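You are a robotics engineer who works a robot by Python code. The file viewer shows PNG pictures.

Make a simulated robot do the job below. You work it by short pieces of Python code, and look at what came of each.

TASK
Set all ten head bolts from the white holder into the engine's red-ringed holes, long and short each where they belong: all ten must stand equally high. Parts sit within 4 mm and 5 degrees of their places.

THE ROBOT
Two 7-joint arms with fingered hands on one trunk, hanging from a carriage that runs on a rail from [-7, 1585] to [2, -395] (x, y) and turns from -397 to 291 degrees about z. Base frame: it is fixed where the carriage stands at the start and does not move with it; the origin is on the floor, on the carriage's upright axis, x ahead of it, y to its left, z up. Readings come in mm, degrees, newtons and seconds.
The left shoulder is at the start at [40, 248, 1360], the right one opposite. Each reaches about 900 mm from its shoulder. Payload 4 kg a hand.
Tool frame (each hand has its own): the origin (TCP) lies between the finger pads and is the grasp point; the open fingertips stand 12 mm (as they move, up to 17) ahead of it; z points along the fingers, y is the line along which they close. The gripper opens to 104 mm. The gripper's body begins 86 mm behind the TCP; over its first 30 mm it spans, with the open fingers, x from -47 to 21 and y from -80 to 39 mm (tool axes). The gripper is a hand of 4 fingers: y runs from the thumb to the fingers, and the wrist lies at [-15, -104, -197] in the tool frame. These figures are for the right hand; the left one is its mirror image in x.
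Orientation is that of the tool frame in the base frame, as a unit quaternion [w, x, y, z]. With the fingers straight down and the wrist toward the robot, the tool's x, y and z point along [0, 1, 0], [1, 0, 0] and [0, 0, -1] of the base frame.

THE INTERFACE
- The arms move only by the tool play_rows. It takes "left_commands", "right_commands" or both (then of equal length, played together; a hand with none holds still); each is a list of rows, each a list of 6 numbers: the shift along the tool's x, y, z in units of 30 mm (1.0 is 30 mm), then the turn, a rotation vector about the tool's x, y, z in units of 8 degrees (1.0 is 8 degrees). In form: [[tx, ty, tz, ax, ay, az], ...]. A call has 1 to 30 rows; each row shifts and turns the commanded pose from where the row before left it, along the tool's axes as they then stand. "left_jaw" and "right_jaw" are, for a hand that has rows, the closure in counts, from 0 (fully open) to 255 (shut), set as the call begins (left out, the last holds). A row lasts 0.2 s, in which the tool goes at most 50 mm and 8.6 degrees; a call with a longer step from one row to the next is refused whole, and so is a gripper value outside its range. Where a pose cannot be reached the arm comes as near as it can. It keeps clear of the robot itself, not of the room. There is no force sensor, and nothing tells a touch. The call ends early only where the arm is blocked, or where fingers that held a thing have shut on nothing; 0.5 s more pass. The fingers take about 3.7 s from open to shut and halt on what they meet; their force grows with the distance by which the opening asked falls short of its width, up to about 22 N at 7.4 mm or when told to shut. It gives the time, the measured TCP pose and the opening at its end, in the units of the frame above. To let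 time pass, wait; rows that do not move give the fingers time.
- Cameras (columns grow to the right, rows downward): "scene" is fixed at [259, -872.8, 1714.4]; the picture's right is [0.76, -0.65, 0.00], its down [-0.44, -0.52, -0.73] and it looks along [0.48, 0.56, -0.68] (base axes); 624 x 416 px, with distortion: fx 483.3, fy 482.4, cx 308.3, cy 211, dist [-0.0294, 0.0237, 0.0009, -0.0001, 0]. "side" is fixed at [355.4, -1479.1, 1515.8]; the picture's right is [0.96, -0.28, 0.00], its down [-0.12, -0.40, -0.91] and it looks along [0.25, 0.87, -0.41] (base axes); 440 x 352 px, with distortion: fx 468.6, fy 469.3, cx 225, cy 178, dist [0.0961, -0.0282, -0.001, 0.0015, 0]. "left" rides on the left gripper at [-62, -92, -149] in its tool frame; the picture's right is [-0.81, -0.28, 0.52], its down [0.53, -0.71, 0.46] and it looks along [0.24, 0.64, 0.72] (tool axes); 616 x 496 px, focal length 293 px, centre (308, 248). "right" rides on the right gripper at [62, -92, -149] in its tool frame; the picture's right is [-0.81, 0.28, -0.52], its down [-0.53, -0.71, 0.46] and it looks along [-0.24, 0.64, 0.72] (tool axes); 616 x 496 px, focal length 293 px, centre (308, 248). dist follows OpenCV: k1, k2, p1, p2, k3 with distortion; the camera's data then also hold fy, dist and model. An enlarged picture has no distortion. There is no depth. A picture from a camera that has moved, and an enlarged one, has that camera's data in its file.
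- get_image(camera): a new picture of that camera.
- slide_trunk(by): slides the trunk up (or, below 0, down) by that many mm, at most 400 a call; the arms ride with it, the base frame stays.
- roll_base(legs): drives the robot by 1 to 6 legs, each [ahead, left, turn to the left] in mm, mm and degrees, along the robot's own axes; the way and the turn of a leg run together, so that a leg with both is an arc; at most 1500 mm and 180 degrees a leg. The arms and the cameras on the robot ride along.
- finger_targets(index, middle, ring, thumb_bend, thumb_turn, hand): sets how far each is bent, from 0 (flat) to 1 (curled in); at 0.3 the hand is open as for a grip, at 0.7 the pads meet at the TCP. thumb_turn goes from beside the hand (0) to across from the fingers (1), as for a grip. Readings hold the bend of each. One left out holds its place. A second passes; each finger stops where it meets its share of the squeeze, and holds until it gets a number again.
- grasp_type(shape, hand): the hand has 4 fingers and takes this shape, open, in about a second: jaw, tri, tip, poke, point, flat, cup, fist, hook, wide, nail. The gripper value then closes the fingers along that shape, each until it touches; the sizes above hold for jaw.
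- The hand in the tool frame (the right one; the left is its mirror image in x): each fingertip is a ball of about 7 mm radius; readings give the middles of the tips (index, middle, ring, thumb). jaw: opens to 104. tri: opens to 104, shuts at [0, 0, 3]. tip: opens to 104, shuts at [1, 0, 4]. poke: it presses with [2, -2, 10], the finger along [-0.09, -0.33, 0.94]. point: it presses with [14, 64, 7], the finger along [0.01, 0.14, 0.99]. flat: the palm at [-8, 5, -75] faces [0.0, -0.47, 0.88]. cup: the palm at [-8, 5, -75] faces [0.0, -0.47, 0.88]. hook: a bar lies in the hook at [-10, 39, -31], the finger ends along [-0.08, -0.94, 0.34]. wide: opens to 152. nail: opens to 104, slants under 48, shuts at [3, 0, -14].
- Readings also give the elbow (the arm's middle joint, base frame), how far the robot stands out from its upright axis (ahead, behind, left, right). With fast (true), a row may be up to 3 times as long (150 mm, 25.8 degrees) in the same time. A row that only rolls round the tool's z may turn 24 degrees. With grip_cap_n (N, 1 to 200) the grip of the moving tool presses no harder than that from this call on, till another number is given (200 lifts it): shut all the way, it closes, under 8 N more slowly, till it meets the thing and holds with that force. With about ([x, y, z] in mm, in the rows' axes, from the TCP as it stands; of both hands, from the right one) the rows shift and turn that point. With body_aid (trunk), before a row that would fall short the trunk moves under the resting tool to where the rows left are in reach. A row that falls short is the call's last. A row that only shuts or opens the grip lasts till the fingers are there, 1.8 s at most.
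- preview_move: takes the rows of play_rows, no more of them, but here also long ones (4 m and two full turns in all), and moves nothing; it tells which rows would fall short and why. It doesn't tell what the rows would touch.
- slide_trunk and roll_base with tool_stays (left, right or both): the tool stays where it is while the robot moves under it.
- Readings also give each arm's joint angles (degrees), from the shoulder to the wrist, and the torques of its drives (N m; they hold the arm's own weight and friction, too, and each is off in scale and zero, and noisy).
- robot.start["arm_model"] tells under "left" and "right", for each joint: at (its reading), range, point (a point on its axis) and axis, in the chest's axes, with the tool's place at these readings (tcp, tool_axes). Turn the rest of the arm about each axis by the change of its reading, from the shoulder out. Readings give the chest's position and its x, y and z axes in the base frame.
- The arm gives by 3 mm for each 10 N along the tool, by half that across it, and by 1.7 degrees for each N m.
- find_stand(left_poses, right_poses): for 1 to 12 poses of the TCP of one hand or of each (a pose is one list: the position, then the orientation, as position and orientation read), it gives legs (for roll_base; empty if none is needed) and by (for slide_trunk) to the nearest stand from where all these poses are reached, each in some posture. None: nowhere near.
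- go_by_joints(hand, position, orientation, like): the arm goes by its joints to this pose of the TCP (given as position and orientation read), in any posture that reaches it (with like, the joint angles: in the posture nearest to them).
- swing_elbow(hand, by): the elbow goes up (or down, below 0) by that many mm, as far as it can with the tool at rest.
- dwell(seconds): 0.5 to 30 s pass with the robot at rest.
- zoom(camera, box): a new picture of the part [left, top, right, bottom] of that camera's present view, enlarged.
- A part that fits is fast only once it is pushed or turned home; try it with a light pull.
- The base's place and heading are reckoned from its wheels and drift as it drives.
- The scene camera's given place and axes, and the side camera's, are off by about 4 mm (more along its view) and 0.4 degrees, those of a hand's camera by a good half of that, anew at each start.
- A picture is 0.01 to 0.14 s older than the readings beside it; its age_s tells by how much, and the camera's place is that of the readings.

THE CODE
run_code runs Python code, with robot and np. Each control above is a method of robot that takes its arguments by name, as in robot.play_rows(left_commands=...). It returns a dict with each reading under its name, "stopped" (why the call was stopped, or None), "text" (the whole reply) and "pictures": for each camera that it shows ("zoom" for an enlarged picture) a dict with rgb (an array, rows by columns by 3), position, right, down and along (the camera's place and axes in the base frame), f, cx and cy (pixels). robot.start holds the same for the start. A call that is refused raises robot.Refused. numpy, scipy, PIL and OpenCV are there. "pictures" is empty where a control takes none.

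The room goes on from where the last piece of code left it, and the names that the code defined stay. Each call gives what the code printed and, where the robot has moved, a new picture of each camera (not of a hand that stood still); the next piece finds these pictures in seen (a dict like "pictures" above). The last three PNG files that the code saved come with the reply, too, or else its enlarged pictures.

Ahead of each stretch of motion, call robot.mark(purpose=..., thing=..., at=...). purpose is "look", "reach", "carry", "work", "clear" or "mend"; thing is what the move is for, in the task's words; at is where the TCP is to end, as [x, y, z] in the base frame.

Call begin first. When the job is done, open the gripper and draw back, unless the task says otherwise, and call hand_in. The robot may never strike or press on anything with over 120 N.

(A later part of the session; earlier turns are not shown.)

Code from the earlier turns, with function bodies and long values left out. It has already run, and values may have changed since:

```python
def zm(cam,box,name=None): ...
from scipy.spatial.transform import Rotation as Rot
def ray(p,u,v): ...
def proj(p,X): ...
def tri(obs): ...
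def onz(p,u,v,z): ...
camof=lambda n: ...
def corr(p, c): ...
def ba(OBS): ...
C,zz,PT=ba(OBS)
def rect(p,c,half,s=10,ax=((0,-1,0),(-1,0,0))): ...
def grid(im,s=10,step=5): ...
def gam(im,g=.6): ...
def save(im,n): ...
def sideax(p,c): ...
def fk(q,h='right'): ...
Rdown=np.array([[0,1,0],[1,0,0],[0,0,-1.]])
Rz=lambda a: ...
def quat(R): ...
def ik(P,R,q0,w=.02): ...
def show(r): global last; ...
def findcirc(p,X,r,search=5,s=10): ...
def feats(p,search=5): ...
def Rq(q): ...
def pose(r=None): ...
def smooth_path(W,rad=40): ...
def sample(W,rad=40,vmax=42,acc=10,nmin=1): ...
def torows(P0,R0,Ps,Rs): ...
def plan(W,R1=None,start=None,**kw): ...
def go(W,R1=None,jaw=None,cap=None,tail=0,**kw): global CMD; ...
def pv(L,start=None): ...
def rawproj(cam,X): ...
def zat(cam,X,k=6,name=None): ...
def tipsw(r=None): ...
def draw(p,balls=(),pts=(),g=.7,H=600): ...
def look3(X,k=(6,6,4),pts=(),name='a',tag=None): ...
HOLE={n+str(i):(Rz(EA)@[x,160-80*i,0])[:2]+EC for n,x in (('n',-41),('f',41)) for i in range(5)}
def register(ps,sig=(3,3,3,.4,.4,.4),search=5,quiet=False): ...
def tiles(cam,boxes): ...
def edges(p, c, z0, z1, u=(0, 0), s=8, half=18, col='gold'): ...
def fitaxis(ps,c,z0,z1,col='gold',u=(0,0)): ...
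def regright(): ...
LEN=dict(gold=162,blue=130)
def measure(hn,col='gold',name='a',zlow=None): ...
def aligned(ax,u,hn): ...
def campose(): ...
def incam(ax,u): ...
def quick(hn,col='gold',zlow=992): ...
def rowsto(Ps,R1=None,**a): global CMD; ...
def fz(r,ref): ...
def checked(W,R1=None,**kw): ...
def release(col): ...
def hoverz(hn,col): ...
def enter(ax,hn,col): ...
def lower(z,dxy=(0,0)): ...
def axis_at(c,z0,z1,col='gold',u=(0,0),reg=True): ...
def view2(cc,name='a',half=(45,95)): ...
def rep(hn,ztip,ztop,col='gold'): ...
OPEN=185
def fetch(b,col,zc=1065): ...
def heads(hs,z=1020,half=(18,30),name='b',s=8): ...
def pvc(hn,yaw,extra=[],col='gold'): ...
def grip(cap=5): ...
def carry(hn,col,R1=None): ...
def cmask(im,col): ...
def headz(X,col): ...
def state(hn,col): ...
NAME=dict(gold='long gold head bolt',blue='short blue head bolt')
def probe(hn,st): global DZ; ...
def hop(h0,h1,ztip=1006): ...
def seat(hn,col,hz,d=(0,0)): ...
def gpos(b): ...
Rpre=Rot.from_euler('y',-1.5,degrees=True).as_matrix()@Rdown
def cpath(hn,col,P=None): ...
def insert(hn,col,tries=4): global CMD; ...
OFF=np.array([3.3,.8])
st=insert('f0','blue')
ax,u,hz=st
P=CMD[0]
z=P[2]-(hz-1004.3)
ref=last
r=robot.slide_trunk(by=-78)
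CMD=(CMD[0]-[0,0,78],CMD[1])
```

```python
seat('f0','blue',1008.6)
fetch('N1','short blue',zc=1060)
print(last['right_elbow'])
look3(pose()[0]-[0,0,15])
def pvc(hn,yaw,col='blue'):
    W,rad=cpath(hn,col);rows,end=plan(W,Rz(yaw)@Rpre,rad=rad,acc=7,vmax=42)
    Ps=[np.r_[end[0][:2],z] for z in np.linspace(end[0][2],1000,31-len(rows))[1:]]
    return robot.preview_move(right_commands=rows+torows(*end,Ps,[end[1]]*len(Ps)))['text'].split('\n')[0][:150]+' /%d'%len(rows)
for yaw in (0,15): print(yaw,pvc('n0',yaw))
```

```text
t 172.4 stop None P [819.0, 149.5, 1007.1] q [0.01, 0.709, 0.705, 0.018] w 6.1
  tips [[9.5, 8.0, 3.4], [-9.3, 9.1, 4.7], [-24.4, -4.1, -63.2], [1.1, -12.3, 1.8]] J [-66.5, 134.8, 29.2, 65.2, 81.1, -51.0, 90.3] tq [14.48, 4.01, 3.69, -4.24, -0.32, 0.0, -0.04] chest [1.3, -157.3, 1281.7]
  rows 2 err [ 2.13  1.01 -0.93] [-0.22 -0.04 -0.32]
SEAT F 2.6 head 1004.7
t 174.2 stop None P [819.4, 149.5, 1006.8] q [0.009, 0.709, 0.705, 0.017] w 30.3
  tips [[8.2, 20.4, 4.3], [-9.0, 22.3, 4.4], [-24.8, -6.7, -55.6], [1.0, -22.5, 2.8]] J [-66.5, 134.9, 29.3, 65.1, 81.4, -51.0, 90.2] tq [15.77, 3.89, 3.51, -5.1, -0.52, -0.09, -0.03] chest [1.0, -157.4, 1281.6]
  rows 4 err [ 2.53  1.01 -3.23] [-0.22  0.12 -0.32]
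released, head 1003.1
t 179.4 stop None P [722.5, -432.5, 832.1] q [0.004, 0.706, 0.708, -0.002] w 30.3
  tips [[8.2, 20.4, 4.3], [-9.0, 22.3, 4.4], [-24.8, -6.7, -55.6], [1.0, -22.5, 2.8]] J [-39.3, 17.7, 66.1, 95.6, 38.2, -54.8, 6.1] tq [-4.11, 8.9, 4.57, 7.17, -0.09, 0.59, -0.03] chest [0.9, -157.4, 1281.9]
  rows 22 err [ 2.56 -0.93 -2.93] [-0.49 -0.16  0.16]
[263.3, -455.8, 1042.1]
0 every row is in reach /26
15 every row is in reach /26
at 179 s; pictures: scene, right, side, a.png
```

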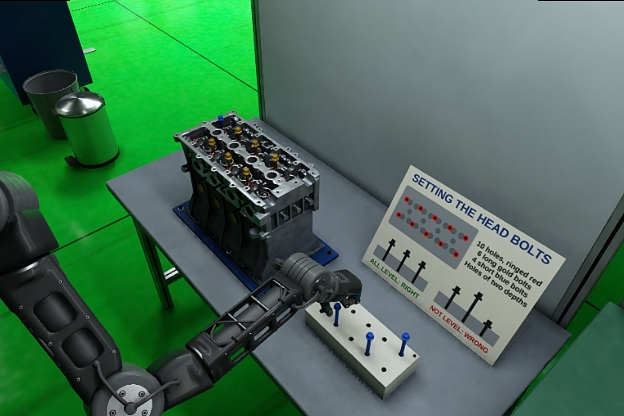

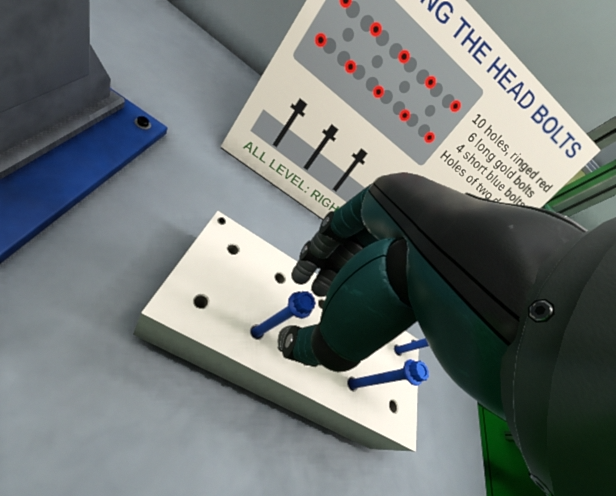

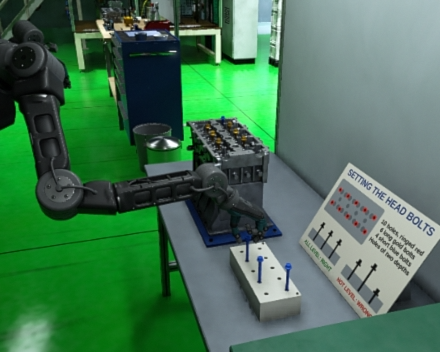

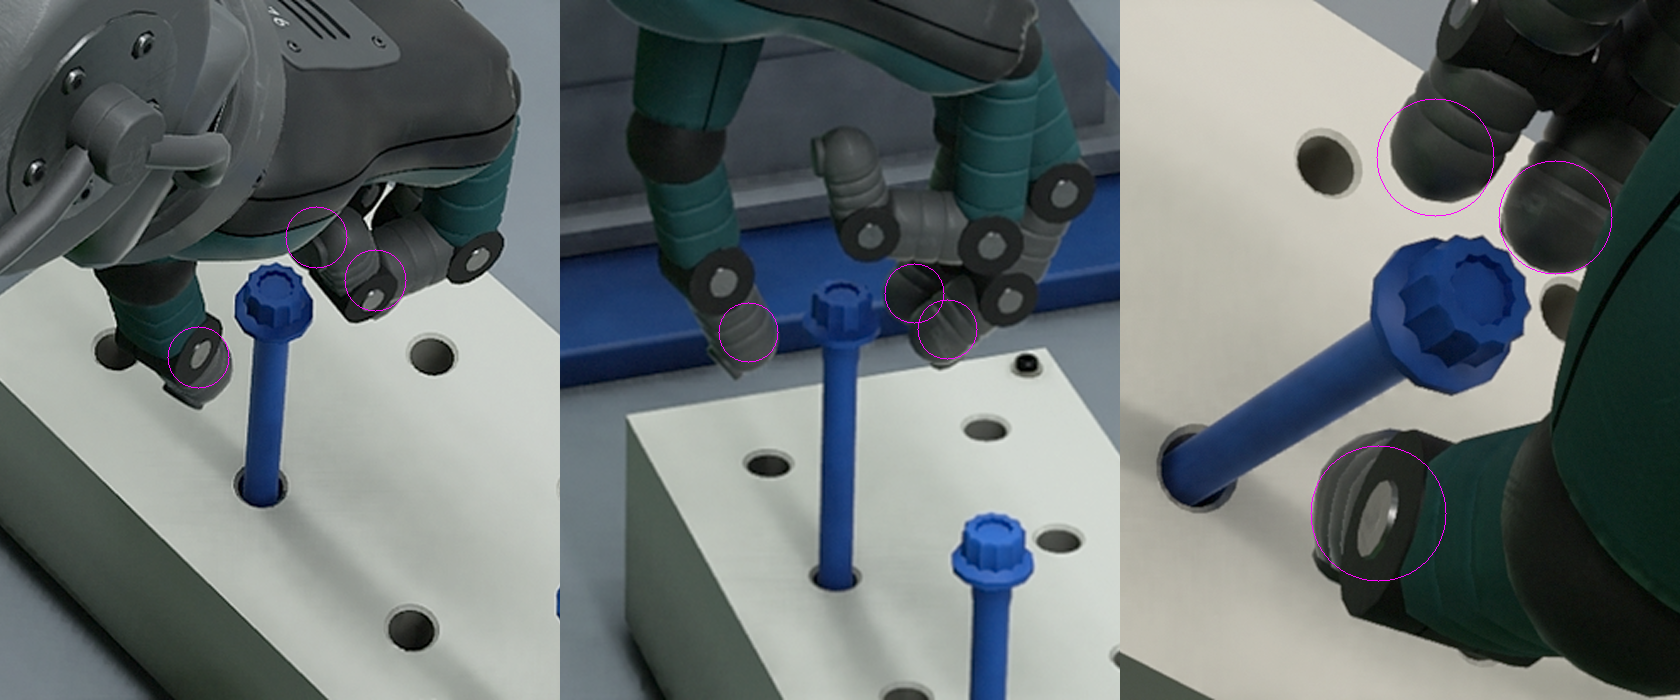

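```python
def hoverz(hn,col): return 995+LEN[col]+2
def gpos(b): return PT[b+'t']+[-2.5,.4,.7]
grip();carry('n0','blue',Rpre)
st=insert('n0','blue')
def pvdown(st):
    P=CMD[0];rows,end=plan([np.r_[P[:2],P[2]-(st[2]-1002)]],acc=7,vmax=18)
    t=robot.preview_move(right_commands=rows)['text'];print(t);return t.startswith('every')
if st: pvdown(st)
```

```text
t 181.1 stop None P [722.8, -432.4, 832.5] q [0.005, 0.706, 0.708, -0.001] w 12.0
  tips [[9.8, 14.2, 2.5], [-7.7, 9.2, 4.2], [-24.6, -7.4, -59.3], [1.8, -13.7, 1.9]] J [-39.3, 17.7, 66.1, 95.7, 38.2, -54.8, 6.2] tq [-4.1, 8.33, 4.63, 7.0, 0.0, 0.57, -0.04] chest [1.0, -157.4, 1281.8]
t 186.7 stop None P [737.6, 147.7, 1126.4] q [0.011, 0.708, 0.706, 0.007] w 12.3
  tips [[9.8, 14.2, 2.5], [-7.7, 9.2, 4.2], [-24.9, -4.0, -63.7], [1.8, -13.7, 1.9]] J [-51.6, 125.8, 40.7, 85.1, 73.5, -74.0, 91.1] tq [14.21, 6.05, 5.58, -3.42, -0.56, -0.01, -0.01] chest [0.9, -157.4, 1281.7]
  rows 26 err [ 2.45  0.65 -3.6 ] [-0.32  0.04 -0.17]
  reg n 46 c [-0.81  0.32  2.99 -0.07  0.28  0.08] med 0.08
  axis fit [(102, -0.06, 0.04), (102, 0.08, 0.08), (65, 0.05, 0.11)]
  head-hole [0.83 2.21] tip-hole [1.02 0.42] tilt [-0.08  0.79] head-TCP [1.68 2.37]
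  head z 1127.9 cmd z 1130.0
t 188.2 stop None P [736.7, 145.2, 1102.8] q [0.006, 0.708, 0.706, 0.012] w 12.3
  tips [[9.8, 14.2, 2.5], [-7.7, 9.2, 4.2], [-24.9, -4.0, -63.7], [1.8, -13.7, 1.9]] J [-53.2, 124.9, 39.8, 86.4, 71.8, -71.6, 93.8] tq [13.76, 5.79, 5.71, -3.3, -0.66, -0.03, -0.05] chest [1.0, -157.4, 1281.7]
  reg n 32 c [-2.    1.31  2.31  0.01  0.16  0.13] med 0.09
  axis fit [(86, -0.0, 0.04), (88, -0.0, 0.05), (72, 0.01, 0.09)]
  head-hole [-0.56 -0.06] tip-hole [-0.8  -1.51] tilt [0.1  0.64] head-TCP [1.19 2.6 ]
  head z 1103.2 cmd z 1105.1
t 189.6 stop None P [736.7, 147.4, 1084.6] q [0.006, 0.708, 0.706, 0.012] w 12.3
  tips [[9.8, 14.2, 2.5], [-7.7, 9.2, 4.2], [-24.9, -4.0, -63.7], [1.8, -13.7, 1.9]] J [-53.0, 127.0, 35.6, 86.2, 73.1, -68.2, 96.0] tq [13.85, 6.15, 5.39, -3.64, -0.7, -0.07, -0.01] chest [0.9, -157.4, 1281.6]
  rows 5 err [ 1.67  1.2  -2.76] [-0.3  -0.04 -0.16]
  reg n 24 c [-1.77  0.81  0.83 -0.06  0.17  0.12] med 0.07
  axis fit [(70, 0.06, 0.04), (70, -0.06, 0.06), (66, 0.01, 0.08)]
  head-hole [-0.54  1.73] tip-hole [-0.95  1.42] tilt [0.18 0.13] head-TCP [1.2  2.18]
  head z 1085.9 cmd z 1087.4
entered? F 0.1 e [-0.93  1.44] tip z 955.8619990380296
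every row is in reach
right fingertips at the last pose, as now bent (base frame): [[752.0, 155.0, 997.0], [747.0, 138.0, 996.0], [732.0, 120.0, 1064.0], [724.0, 147.0, 998.0]]
at 190 s; pictures: scene, right, side, a.png
```

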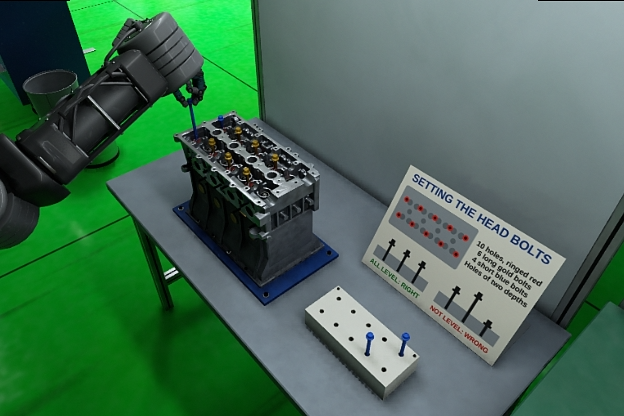

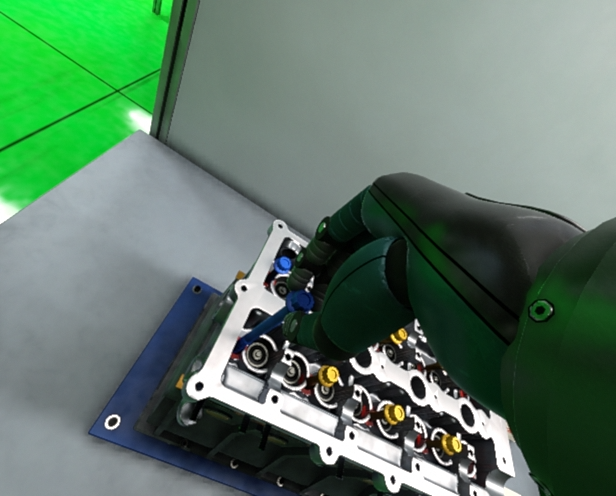

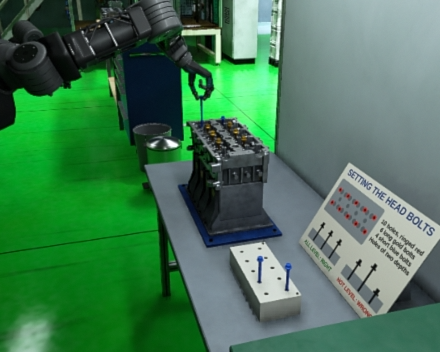

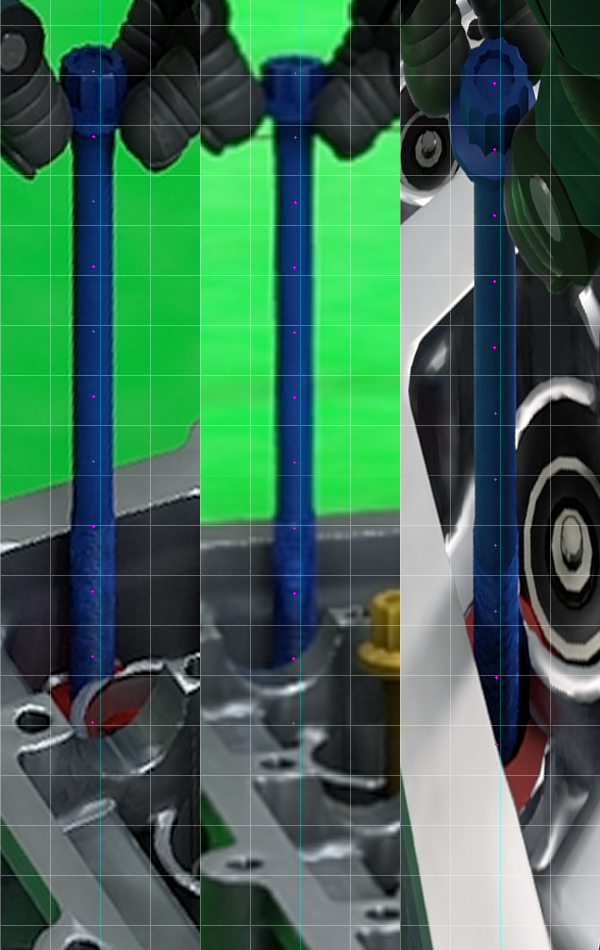

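```python
ax,u,hz=st
seat('n0','blue',hz-2,d=(.5,-1.4))
fetch('F4','short blue',zc=1060)
print(last['right_elbow'])
look3(pose()[0]-[0,0,15])
OFF=np.array([2.8,-.3])
print(pvc('f4',0))
```

```text
t 191.6 stop None P [737.7, 143.8, 1005.0] q [0.007, 0.707, 0.707, 0.01] w 11.1
  tips [[9.8, 14.2, 2.5], [-9.6, 8.9, 3.4], [-24.9, -4.0, -63.7], [0.8, -12.6, 2.2]] J [-60.0, 130.2, 30.7, 84.8, 70.8, -59.7, 103.7] tq [14.39, 4.75, 4.8, -4.14, -0.61, -0.12, -0.01] chest [0.9, -157.4, 1281.8]
  rows 8 err [ 2.17 -1.   -2.8 ] [-0.55  0.04  0.  ]
SEAT F 0.6 head 1006.2
t 193.4 stop None P [737.8, 144.6, 1008.2] q [0.006, 0.707, 0.707, 0.011] w 27.8
  tips [[9.0, 20.6, 3.7], [-8.4, 21.2, 4.1], [-25.1, -7.0, -55.0], [-0.1, -21.6, 2.0]] J [-59.8, 130.3, 30.8, 84.6, 71.0, -59.8, 103.4] tq [14.54, 4.48, 4.78, -3.61, -0.46, -0.23, -0.09] chest [1.0, -157.4, 1281.8]
  rows 4 err [ 2.27 -0.2  -1.6 ] [-0.39  0.04  0.01]
released, head 1003.0
t 198.9 stop None P [777.5, -581.5, 836.9] q [0.002, 0.707, 0.707, 0.0] w 27.8
  tips [[9.0, 20.6, 3.7], [-8.4, 21.2, 4.1], [-25.1, -7.0, -55.0], [-0.1, -21.6, 2.0]] J [-38.2, 33.2, 78.2, 60.9, 57.5, -51.4, -23.0] tq [-5.34, 11.74, 4.0, 6.74, 0.17, 0.56, -0.02] chest [1.0, -157.4, 1281.2]
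  rows 25 err [ 0.94 -1.01  1.08] [-0.16 -0.16  0.  ]
[347.7, -467.6, 1078.1]
every row is in reach /21
at 199 s; pictures: scene, right, side, a.png
```

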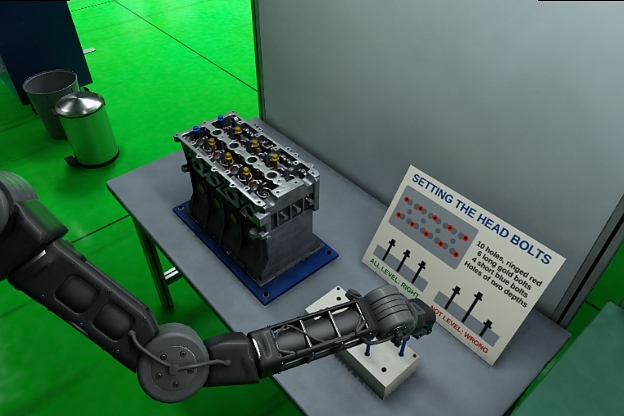

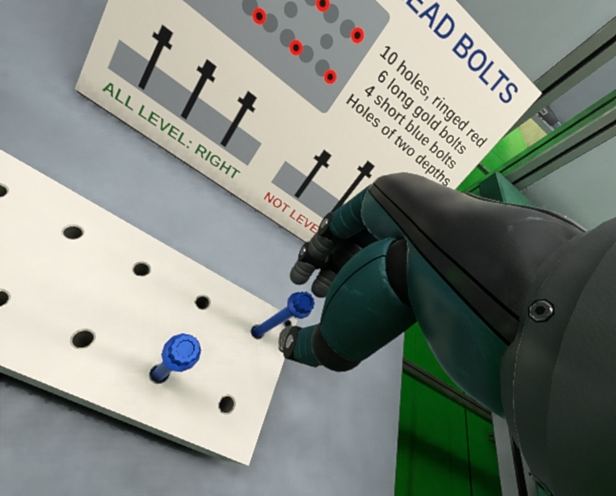

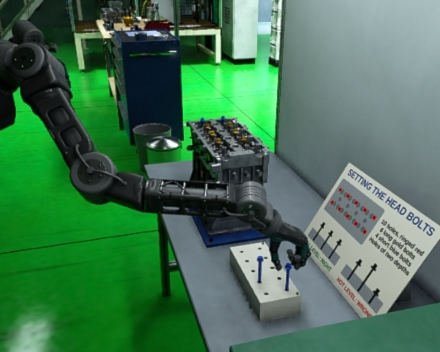

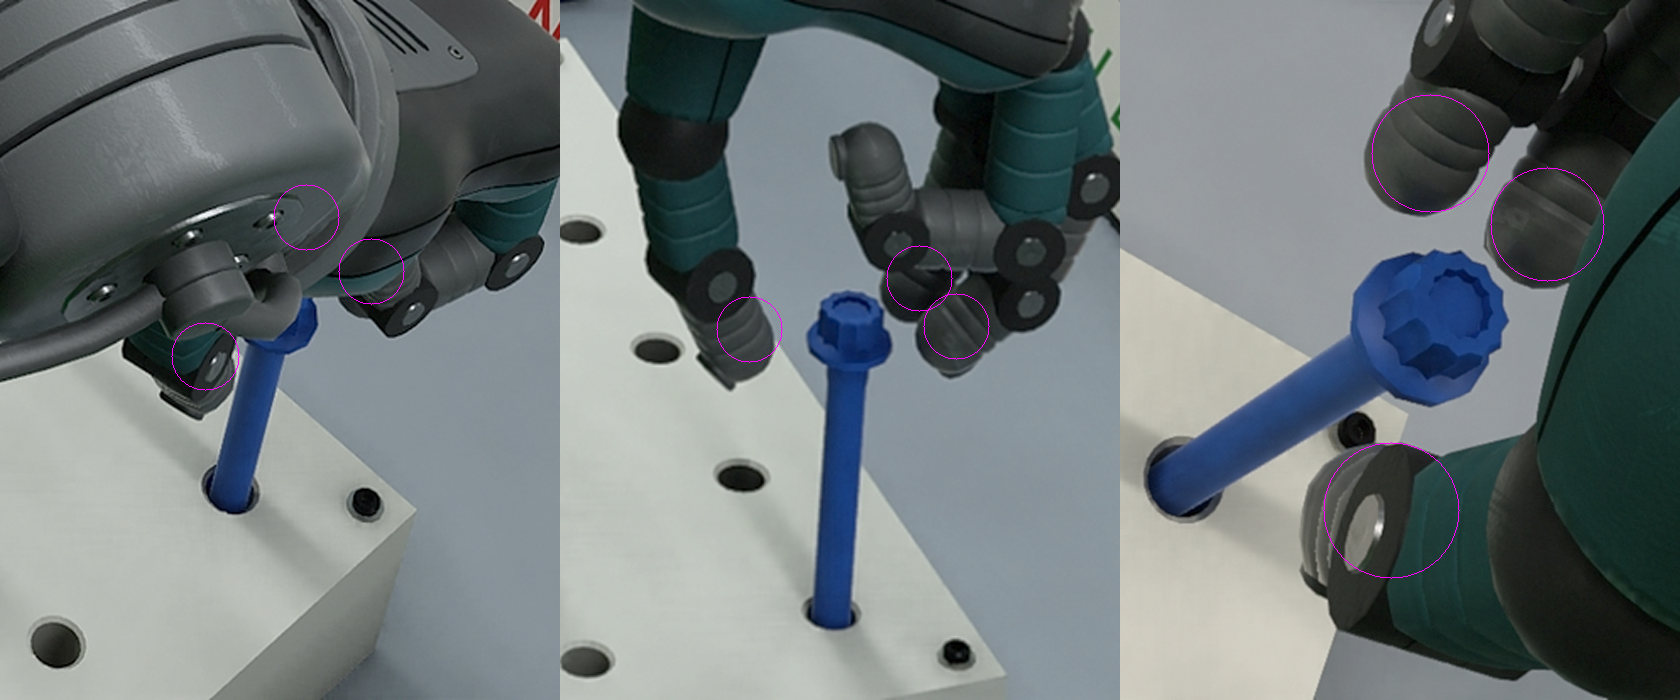

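```python
grip();carry('f4','blue',Rpre)
st=insert('f4','blue')
if st: pvdown(st)
```

```text
t 200.4 stop None P [777.7, -580.8, 836.1] q [0.003, 0.707, 0.707, 0.001] w 6.5
  tips [[9.4, 7.6, 3.7], [-8.4, 9.9, 4.5], [-24.7, -7.0, -59.9], [-0.2, -13.3, 3.0]] J [-38.3, 33.2, 78.3, 61.0, 57.5, -51.4, -22.9] tq [-5.84, 10.26, 3.56, 5.99, 0.13, 0.24, -0.05] chest [1.2, -157.5, 1281.3]
t 205.1 stop None P [819.9, -171.3, 1128.7] q [0.011, 0.708, 0.706, 0.008] w 5.8
  tips [[8.6, 4.9, 4.1], [-9.1, 10.2, 4.1], [-26.5, -4.7, -64.2], [-0.2, -12.1, 2.8]] J [-41.5, 68.2, 62.8, 101.5, 46.8, -86.8, 48.6] tq [3.98, 10.72, 6.02, 3.05, -0.49, 0.51, -0.03] chest [1.1, -156.4, 1281.9]
  rows 21 err [ 1.59  0.38 -1.3 ] [-0.24 -0.04 -0.17]
  reg n 27 c [ 0.05  1.43  1.26  0.02 -0.26  0.09] med 0.06
  axis fit [(98, -0.06, 0.04), (102, 0.06, 0.08), (90, 0.02, 0.07)]
  head-hole [-2.75 -0.79] tip-hole [-3.66 -4.55] tilt [0.4  1.66] head-TCP [-1.54 -1.46]
  head z 1126.4 cmd z 1130.0
t 206.6 stop None P [822.4, -170.3, 1104.2] q [0.006, 0.708, 0.706, 0.018] w 5.8
  tips [[8.6, 4.9, 4.1], [-9.1, 10.2, 4.1], [-26.5, -4.7, -64.2], [-0.2, -12.1, 2.8]] J [-41.4, 66.1, 60.3, 101.5, 45.7, -82.9, 49.6] tq [4.17, 11.59, 6.56, 2.91, -0.45, 0.43, -0.05] chest [1.1, -156.4, 1281.9]
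  reg n 22 c [-1.05  1.09  2.14 -0.08 -0.25  0.07] med 0.06
  axis fit [(87, -0.0, 0.09), (89, -0.0, 0.15), (77, -0.0, 0.06)]
  head-hole [ 0.63 -1.27] tip-hole [ 0.47 -2.48] tilt [0.07 0.53] head-TCP [-0.66 -2.95]
  head z 1101.2 cmd z 1106.6
t 208.1 stop None P [821.0, -168.0, 1090.1] q [0.006, 0.708, 0.706, 0.018] w 4.5
  tips [[9.5, 6.6, 4.2], [-9.1, 10.2, 4.1], [-26.5, -4.7, -64.2], [0.4, -13.1, 2.5]] J [-43.3, 65.9, 59.4, 101.8, 45.4, -80.7, 51.2] tq [4.1, 10.48, 6.48, 3.08, -0.49, 0.39, -0.07] chest [1.0, -156.4, 1281.6]
  rows 5 err [ 0.36  0.63 -0.74] [-0.68 -0.04 -0.15]
  reg n 20 c [-0.04  1.6   0.72 -0.06 -0.14  0.07] med 0.06
  axis fit [(75, 0.02, 0.07), (67, -0.02, 0.16), (61, -0.02, 0.09)]
  head-hole [-0.24  0.89] tip-hole [ 1.38 -0.32] tilt [-0.72  0.53] head-TCP [-0.14 -3.09]
  head z 1086.5 cmd z 1090.8
entered? F 0.4 e [ 1.37 -0.31] tip z 956.4712226703157
every row is in reach
right fingertips at the last pose, as now bent (base frame): [[828.0, -160.0, 1001.0], [832.0, -178.0, 1001.0], [815.0, -196.0, 1068.0], [810.0, -168.0, 1001.0]]
at 208 s; pictures: scene, right, side, a.png
```

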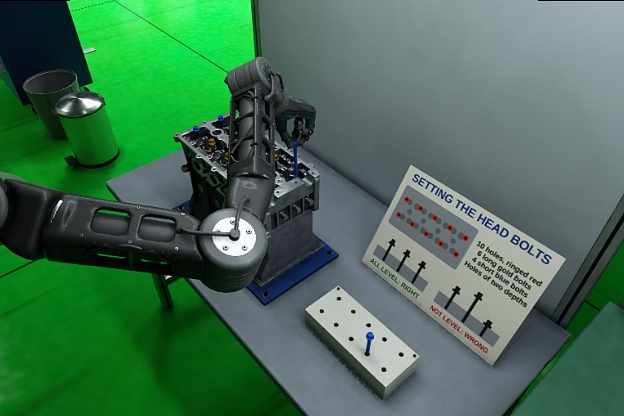

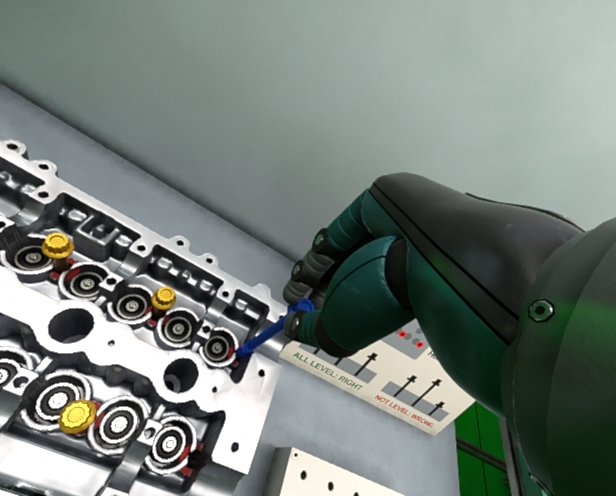

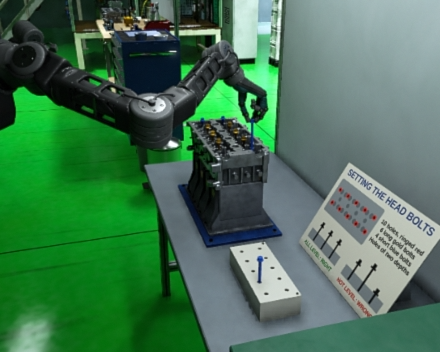

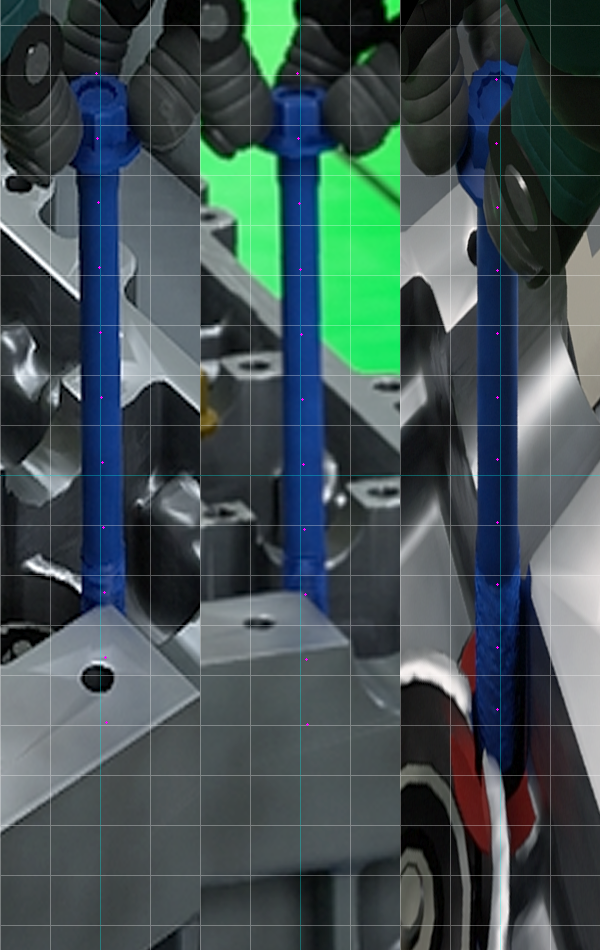

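```python
def seatblue(hn,st):
    ax,u,hz=st;P=CMD[0];z=P[2]-(hz-1001.0);d=(HOLE[hn]-ax(hz)[:2])*.8
    robot.mark(purpose='carry',thing='short blue head bolt down to the bottom of its hole',at=[float(P[0]+d[0]),float(P[1]+d[1]),float(z)])
    f=lower(z,d);h=headz(np.r_[HOLE[hn],1004],'blue');print('head',h)
    view2(np.r_[HOLE[hn],1005],'b',half=(45,40))
    return f>2.3 and h>1002.2
def letgo(hn):
    robot.mark(purpose='clear',thing='short blue head bolt standing in its hole',at=(CMD[0]+[0,0,4]).tolist())
    r=rowsto([CMD[0]+[0,0,k] for k in (1.5,3,3.5,4)],right_jaw=OPEN)
    print('released, head',round(headz(np.r_[HOLE[hn],1005],'blue'),1));assert r['right_gripper_width']>23
if seatblue('f4',st):
    letgo('f4');fetch('N3','short blue',zc=1060);look3(pose()[0]-[0,0,15]);print(pvc('n4',0))
```

```text
t 210.2 stop None P [824.6, -169.5, 1008.2] q [0.005, 0.709, 0.705, 0.024] w 4.4
  tips [[9.5, 6.6, 4.2], [-9.1, 10.2, 4.1], [-26.5, -4.7, -64.2], [-0.9, -11.7, 2.1]] J [-44.7, 63.1, 49.8, 100.2, 40.9, -70.0, 56.3] tq [2.33, 9.35, 4.8, 2.18, -0.16, 0.06, -0.05] chest [1.5, -156.4, 1281.6]
  rows 9 err [ 3.8  -0.18  2.84] [-0.11 -0.44 -0.31]
F at 1005.3640120327645 3.9491745340694933
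head 1003.8984462795092
t 211.4 stop None P [822.5, -170.4, 1008.1] q [0.005, 0.708, 0.706, 0.022] w 27.6
  tips [[9.1, 21.2, 4.0], [-8.3, 22.6, 5.1], [-24.4, -7.1, -56.2], [0.0, -23.6, 3.2]] J [-44.6, 63.0, 50.1, 100.4, 41.0, -70.5, 56.1] tq [2.95, 9.96, 6.38, 3.22, -0.44, 0.37, -0.05] chest [1.1, -156.4, 1281.4]
  rows 4 err [ 1.7  -1.08 -1.26] [-0.28 -0.29 -0.15]
released, head 1004.8
t 215.0 stop None P [721.2, -531.6, 836.8] q [0.0, 0.707, 0.707, 0.001] w 27.7
  tips [[9.1, 21.2, 4.0], [-8.3, 22.6, 5.1], [-24.4, -7.1, -56.2], [0.0, -23.6, 3.2]] J [-42.7, 20.2, 74.7, 83.1, 52.5, -52.4, -10.2] tq [-6.11, 9.17, 4.95, 6.72, 0.05, 0.61, -0.05] chest [1.0, -156.3, 1282.2]
  rows 17 err [ 1.43 -0.73  0.98] [ 0.08 -0.08  0.  ]
every row is in reach /20
at 215 s; pictures: scene, right, side, b.png, a.png
```

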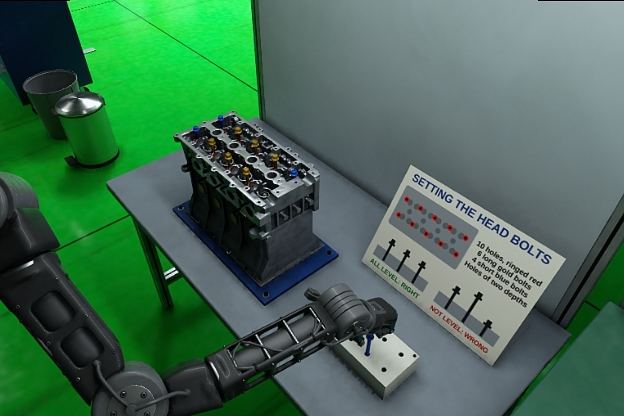

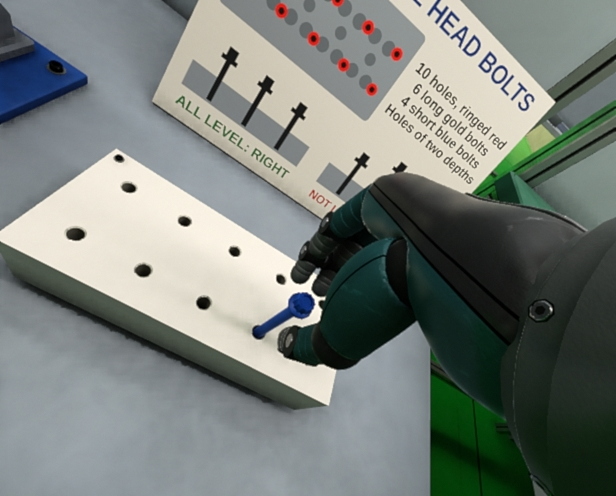

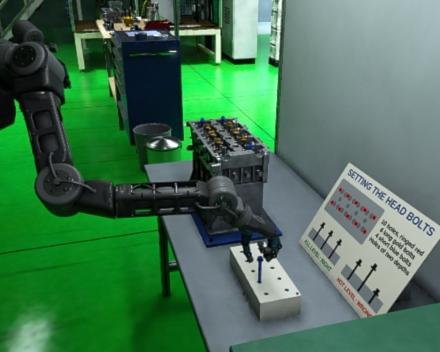

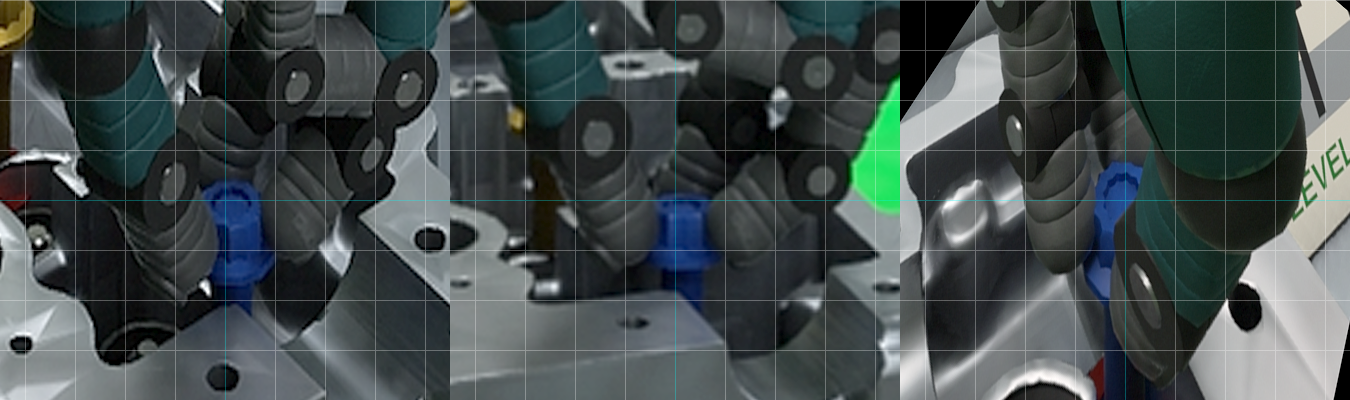

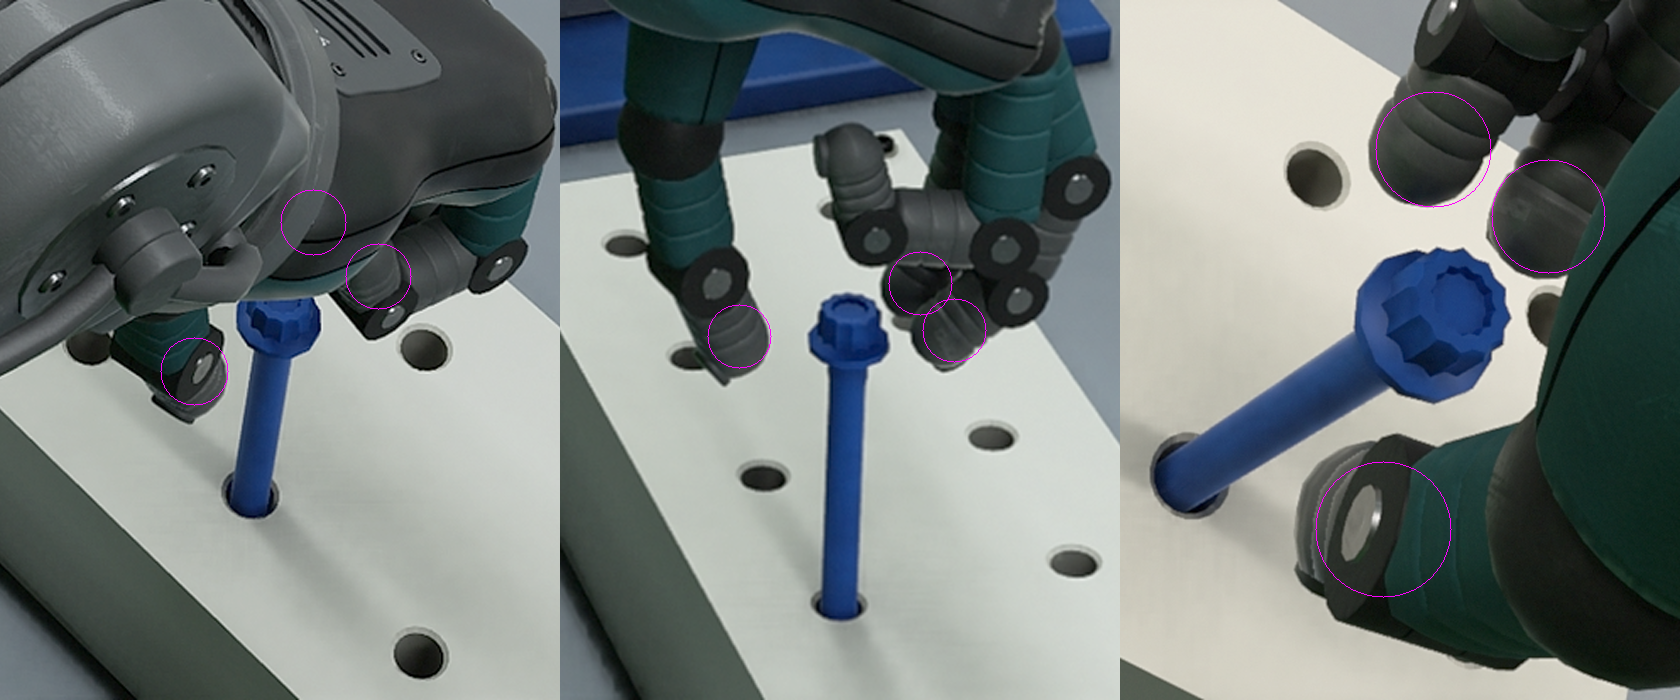

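```python
OFF=np.array([0.3,-1.8])
grip();carry('n4','blue',Rot.from_euler('x',1,degrees=True).as_matrix()@Rpre)
st=insert('n4','blue')
if st: pvdown(st)
```

```text
t 216.6 stop None P [721.9, -529.9, 837.1] q [0.002, 0.706, 0.708, 0.0] w 7.5
  tips [[8.0, 11.3, 3.9], [-8.7, 11.7, 3.7], [-25.4, -7.0, -62.0], [-0.2, -10.3, 2.9]] J [-42.8, 20.2, 74.6, 83.5, 52.1, -52.5, -9.9] tq [-6.48, 8.45, 3.98, 5.83, 0.14, 0.2, -0.05] chest [1.2, -156.5, 1282.2]
t 221.1 stop None P [739.1, -169.4, 1128.8] q [0.004, 0.708, 0.706, 0.015] w 5.6
  tips [[8.7, 11.3, 4.5], [-9.6, 12.7, 3.7], [-24.9, -5.4, -64.0], [1.6, -10.6, 2.2]] J [-46.7, 60.1, 69.1, 119.2, 46.7, -93.9, 54.7] tq [2.62, 9.51, 5.81, 2.1, -0.53, 0.46, -0.02] chest [1.2, -157.3, 1280.9]
  rows 20 err [ 0.29  0.95 -1.2 ] [-0.11 -0.04 -0.15]
  reg n 34 c [ 0.69  1.21  0.07 -0.02 -0.14  0.12] med 0.07
  axis fit [(94, -0.05, 0.1), (93, 0.09, 0.12), (69, 0.0, 0.09)]
  head-hole [1.63 1.49] tip-hole [5.66 1.25] tilt [-1.78  0.11] head-TCP [ 1.64 -1.25]
  head z 1126.7 cmd z 1130.0
t 222.6 stop None P [737.9, -172.6, 1105.6] q [-0.005, 0.708, 0.706, 0.004] w 5.5
  tips [[8.7, 11.3, 4.5], [-9.6, 12.7, 3.7], [-24.9, -5.4, -64.0], [1.6, -10.6, 2.2]] J [-46.9, 58.7, 66.7, 118.5, 46.4, -92.1, 54.8] tq [2.33, 9.21, 5.82, 2.85, -0.53, 0.28, -0.02] chest [1.1, -157.3, 1280.9]
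  reg n 30 c [ 0.01  1.35  0.45 -0.11 -0.11  0.11] med 0.07
  axis fit [(70, 0.01, 0.1), (79, -0.03, 0.16), (67, -0.01, 0.09)]
  head-hole [ 1.48 -0.66] tip-hole [ 2.01 -1.4 ] tilt [-0.23  0.33] head-TCP [ 2.69 -0.21]
  head z 1103.2 cmd z 1106.3
t 224.1 stop None P [735.7, -171.1, 1087.8] q [-0.005, 0.708, 0.706, 0.005] w 7.2
  tips [[8.7, 11.3, 4.5], [-8.9, 11.4, 4.5], [-24.9, -5.4, -64.0], [0.0, -9.9, 2.5]] J [-47.2, 57.6, 64.3, 119.1, 44.8, -90.2, 55.9] tq [2.31, 8.55, 6.19, 2.47, -0.43, 0.4, -0.06] chest [1.1, -157.2, 1280.9]
  rows 5 err [ 0.33 -0.53 -0.79] [-0.3  -0.27 -0.13]
  reg n 38 c [-0.99  1.09  0.81 -0.09 -0.15  0.17] med 0.06
  axis fit [(63, 0.03, 0.1), (73, -0.01, 0.16), (62, -0.02, 0.1)]
  head-hole [-1.01  1.44] tip-hole [-1.43  1.34] tilt [0.18 0.05] head-TCP [2.4  0.39]
  head z 1085.2 cmd z 1088.6
entered? F -0.4 e [-1.42  1.34] tip z 955.2271966490716
every row is in reach
right fingertips at the last pose, as now bent (base frame): [[747.0, -162.0, 1000.0], [747.0, -180.0, 1000.0], [731.0, -197.0, 1068.0], [726.0, -171.0, 1001.0]]
at 224 s; pictures: scene, right, side, a.png
```

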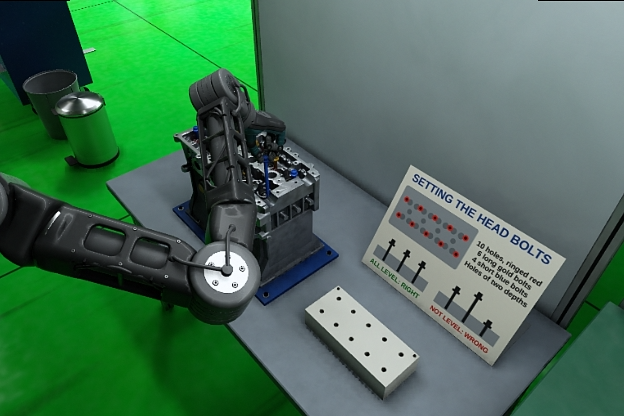

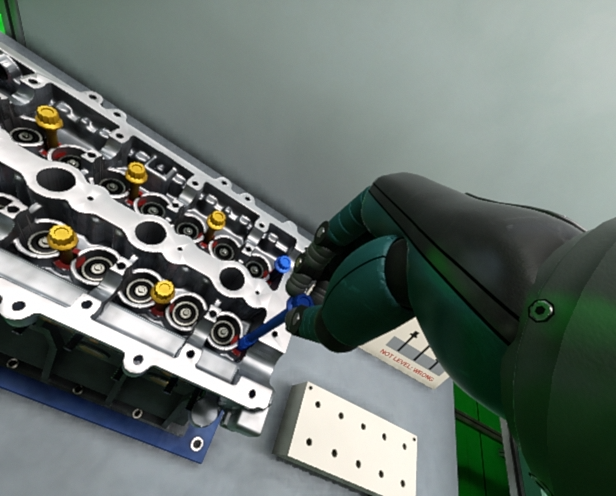

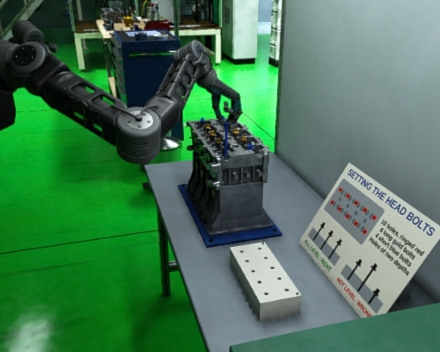

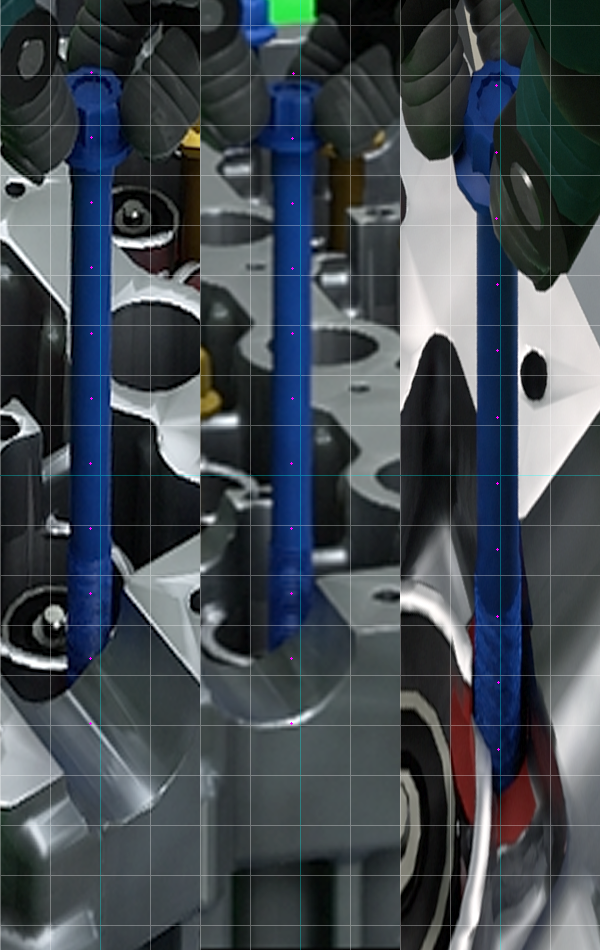

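```python
if seatblue('n4',st):
    letgo('n4');P=CMD[0]
    robot.mark(purpose='clear',thing='engine with its ten head bolts',at=[650,-500,1080])
    checked([(P[0],P[1],1080),(650,-500,1080)],Rdown,rad=40,acc=8,vmax=36,jaw=0)
    heads(['f0','f1','f2','f3','f4'],1000,half=(15,15),name='a')
    heads(['n0','n1','n2','n3','n4'],1000,half=(15,15),name='b')
    print({h:round(float(headz(np.r_[HOLE[h],1000],'blue' if h[1] in '04' else 'gold')),1) for h in HOLE})
    p=zm('scene',[170,105,330,211]);save(draw(p,H=828,g=.85),'c')
```

```text
t 226.3 stop None P [739.6, -172.4, 1005.1] q [-0.005, 0.709, 0.706, 0.004] w 7.5
  tips [[9.3, 9.6, 4.4], [-9.2, 10.7, 2.6], [-24.9, -5.4, -64.0], [0.0, -9.9, 2.5]] J [-45.2, 52.1, 52.5, 117.2, 36.4, -81.0, 57.4] tq [0.65, 8.1, 4.09, 2.53, -0.1, 0.03, -0.05] chest [1.4, -158.2, 1282.1]
  rows 9 err [ 3.42 -0.68  0.74] [-0.38 -0.19 -0.21]
F at 1004.3606761857311 4.5792834418067105
head 1004.6570368287215
t 227.5 stop None P [737.8, -172.0, 1007.6] q [-0.006, 0.708, 0.706, 0.003] w 28.8
  tips [[8.9, 21.4, 3.4], [-8.8, 21.3, 3.6], [-24.6, -7.2, -56.5], [0.1, -22.3, 2.8]] J [-45.1, 52.1, 52.8, 117.3, 36.7, -81.4, 57.2] tq [1.39, 8.71, 5.86, 3.84, -0.48, 0.32, -0.04] chest [1.0, -158.2, 1281.9]
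  rows 4 err [ 1.62 -0.28 -0.76] [-0.38 -0.03 -0.13]
released, head 1005.4
t 231.1 stop None P [649.3, -499.4, 1079.5] q [0.003, 0.707, 0.707, -0.001] w 97.9
  tips [[9.0, 59.4, 2.7], [-9.0, 59.0, 4.6], [-24.6, -7.2, -56.5], [0.2, -60.1, 1.9]] J [-47.7, 18.4, 100.1, 116.0, 56.8, -88.6, 1.6] tq [-7.29, 6.87, 4.7, 4.37, 0.06, 0.6, -0.08] chest [1.0, -157.1, 1281.1]
  rows 16 err [-0.7  0.6 -0.5] [-0.32 -0.16  0.  ]
{'n0': nan, 'n1': nan, 'n2': nan, 'n3': 993.5, 'n4': 1004.7, 'f0': 1003.1, 'f1': nan, 'f2': nan, 'f3': nan, 'f4': nan}
at 232 s; pictures: scene, right, side, a.png, b.png, c.png
```

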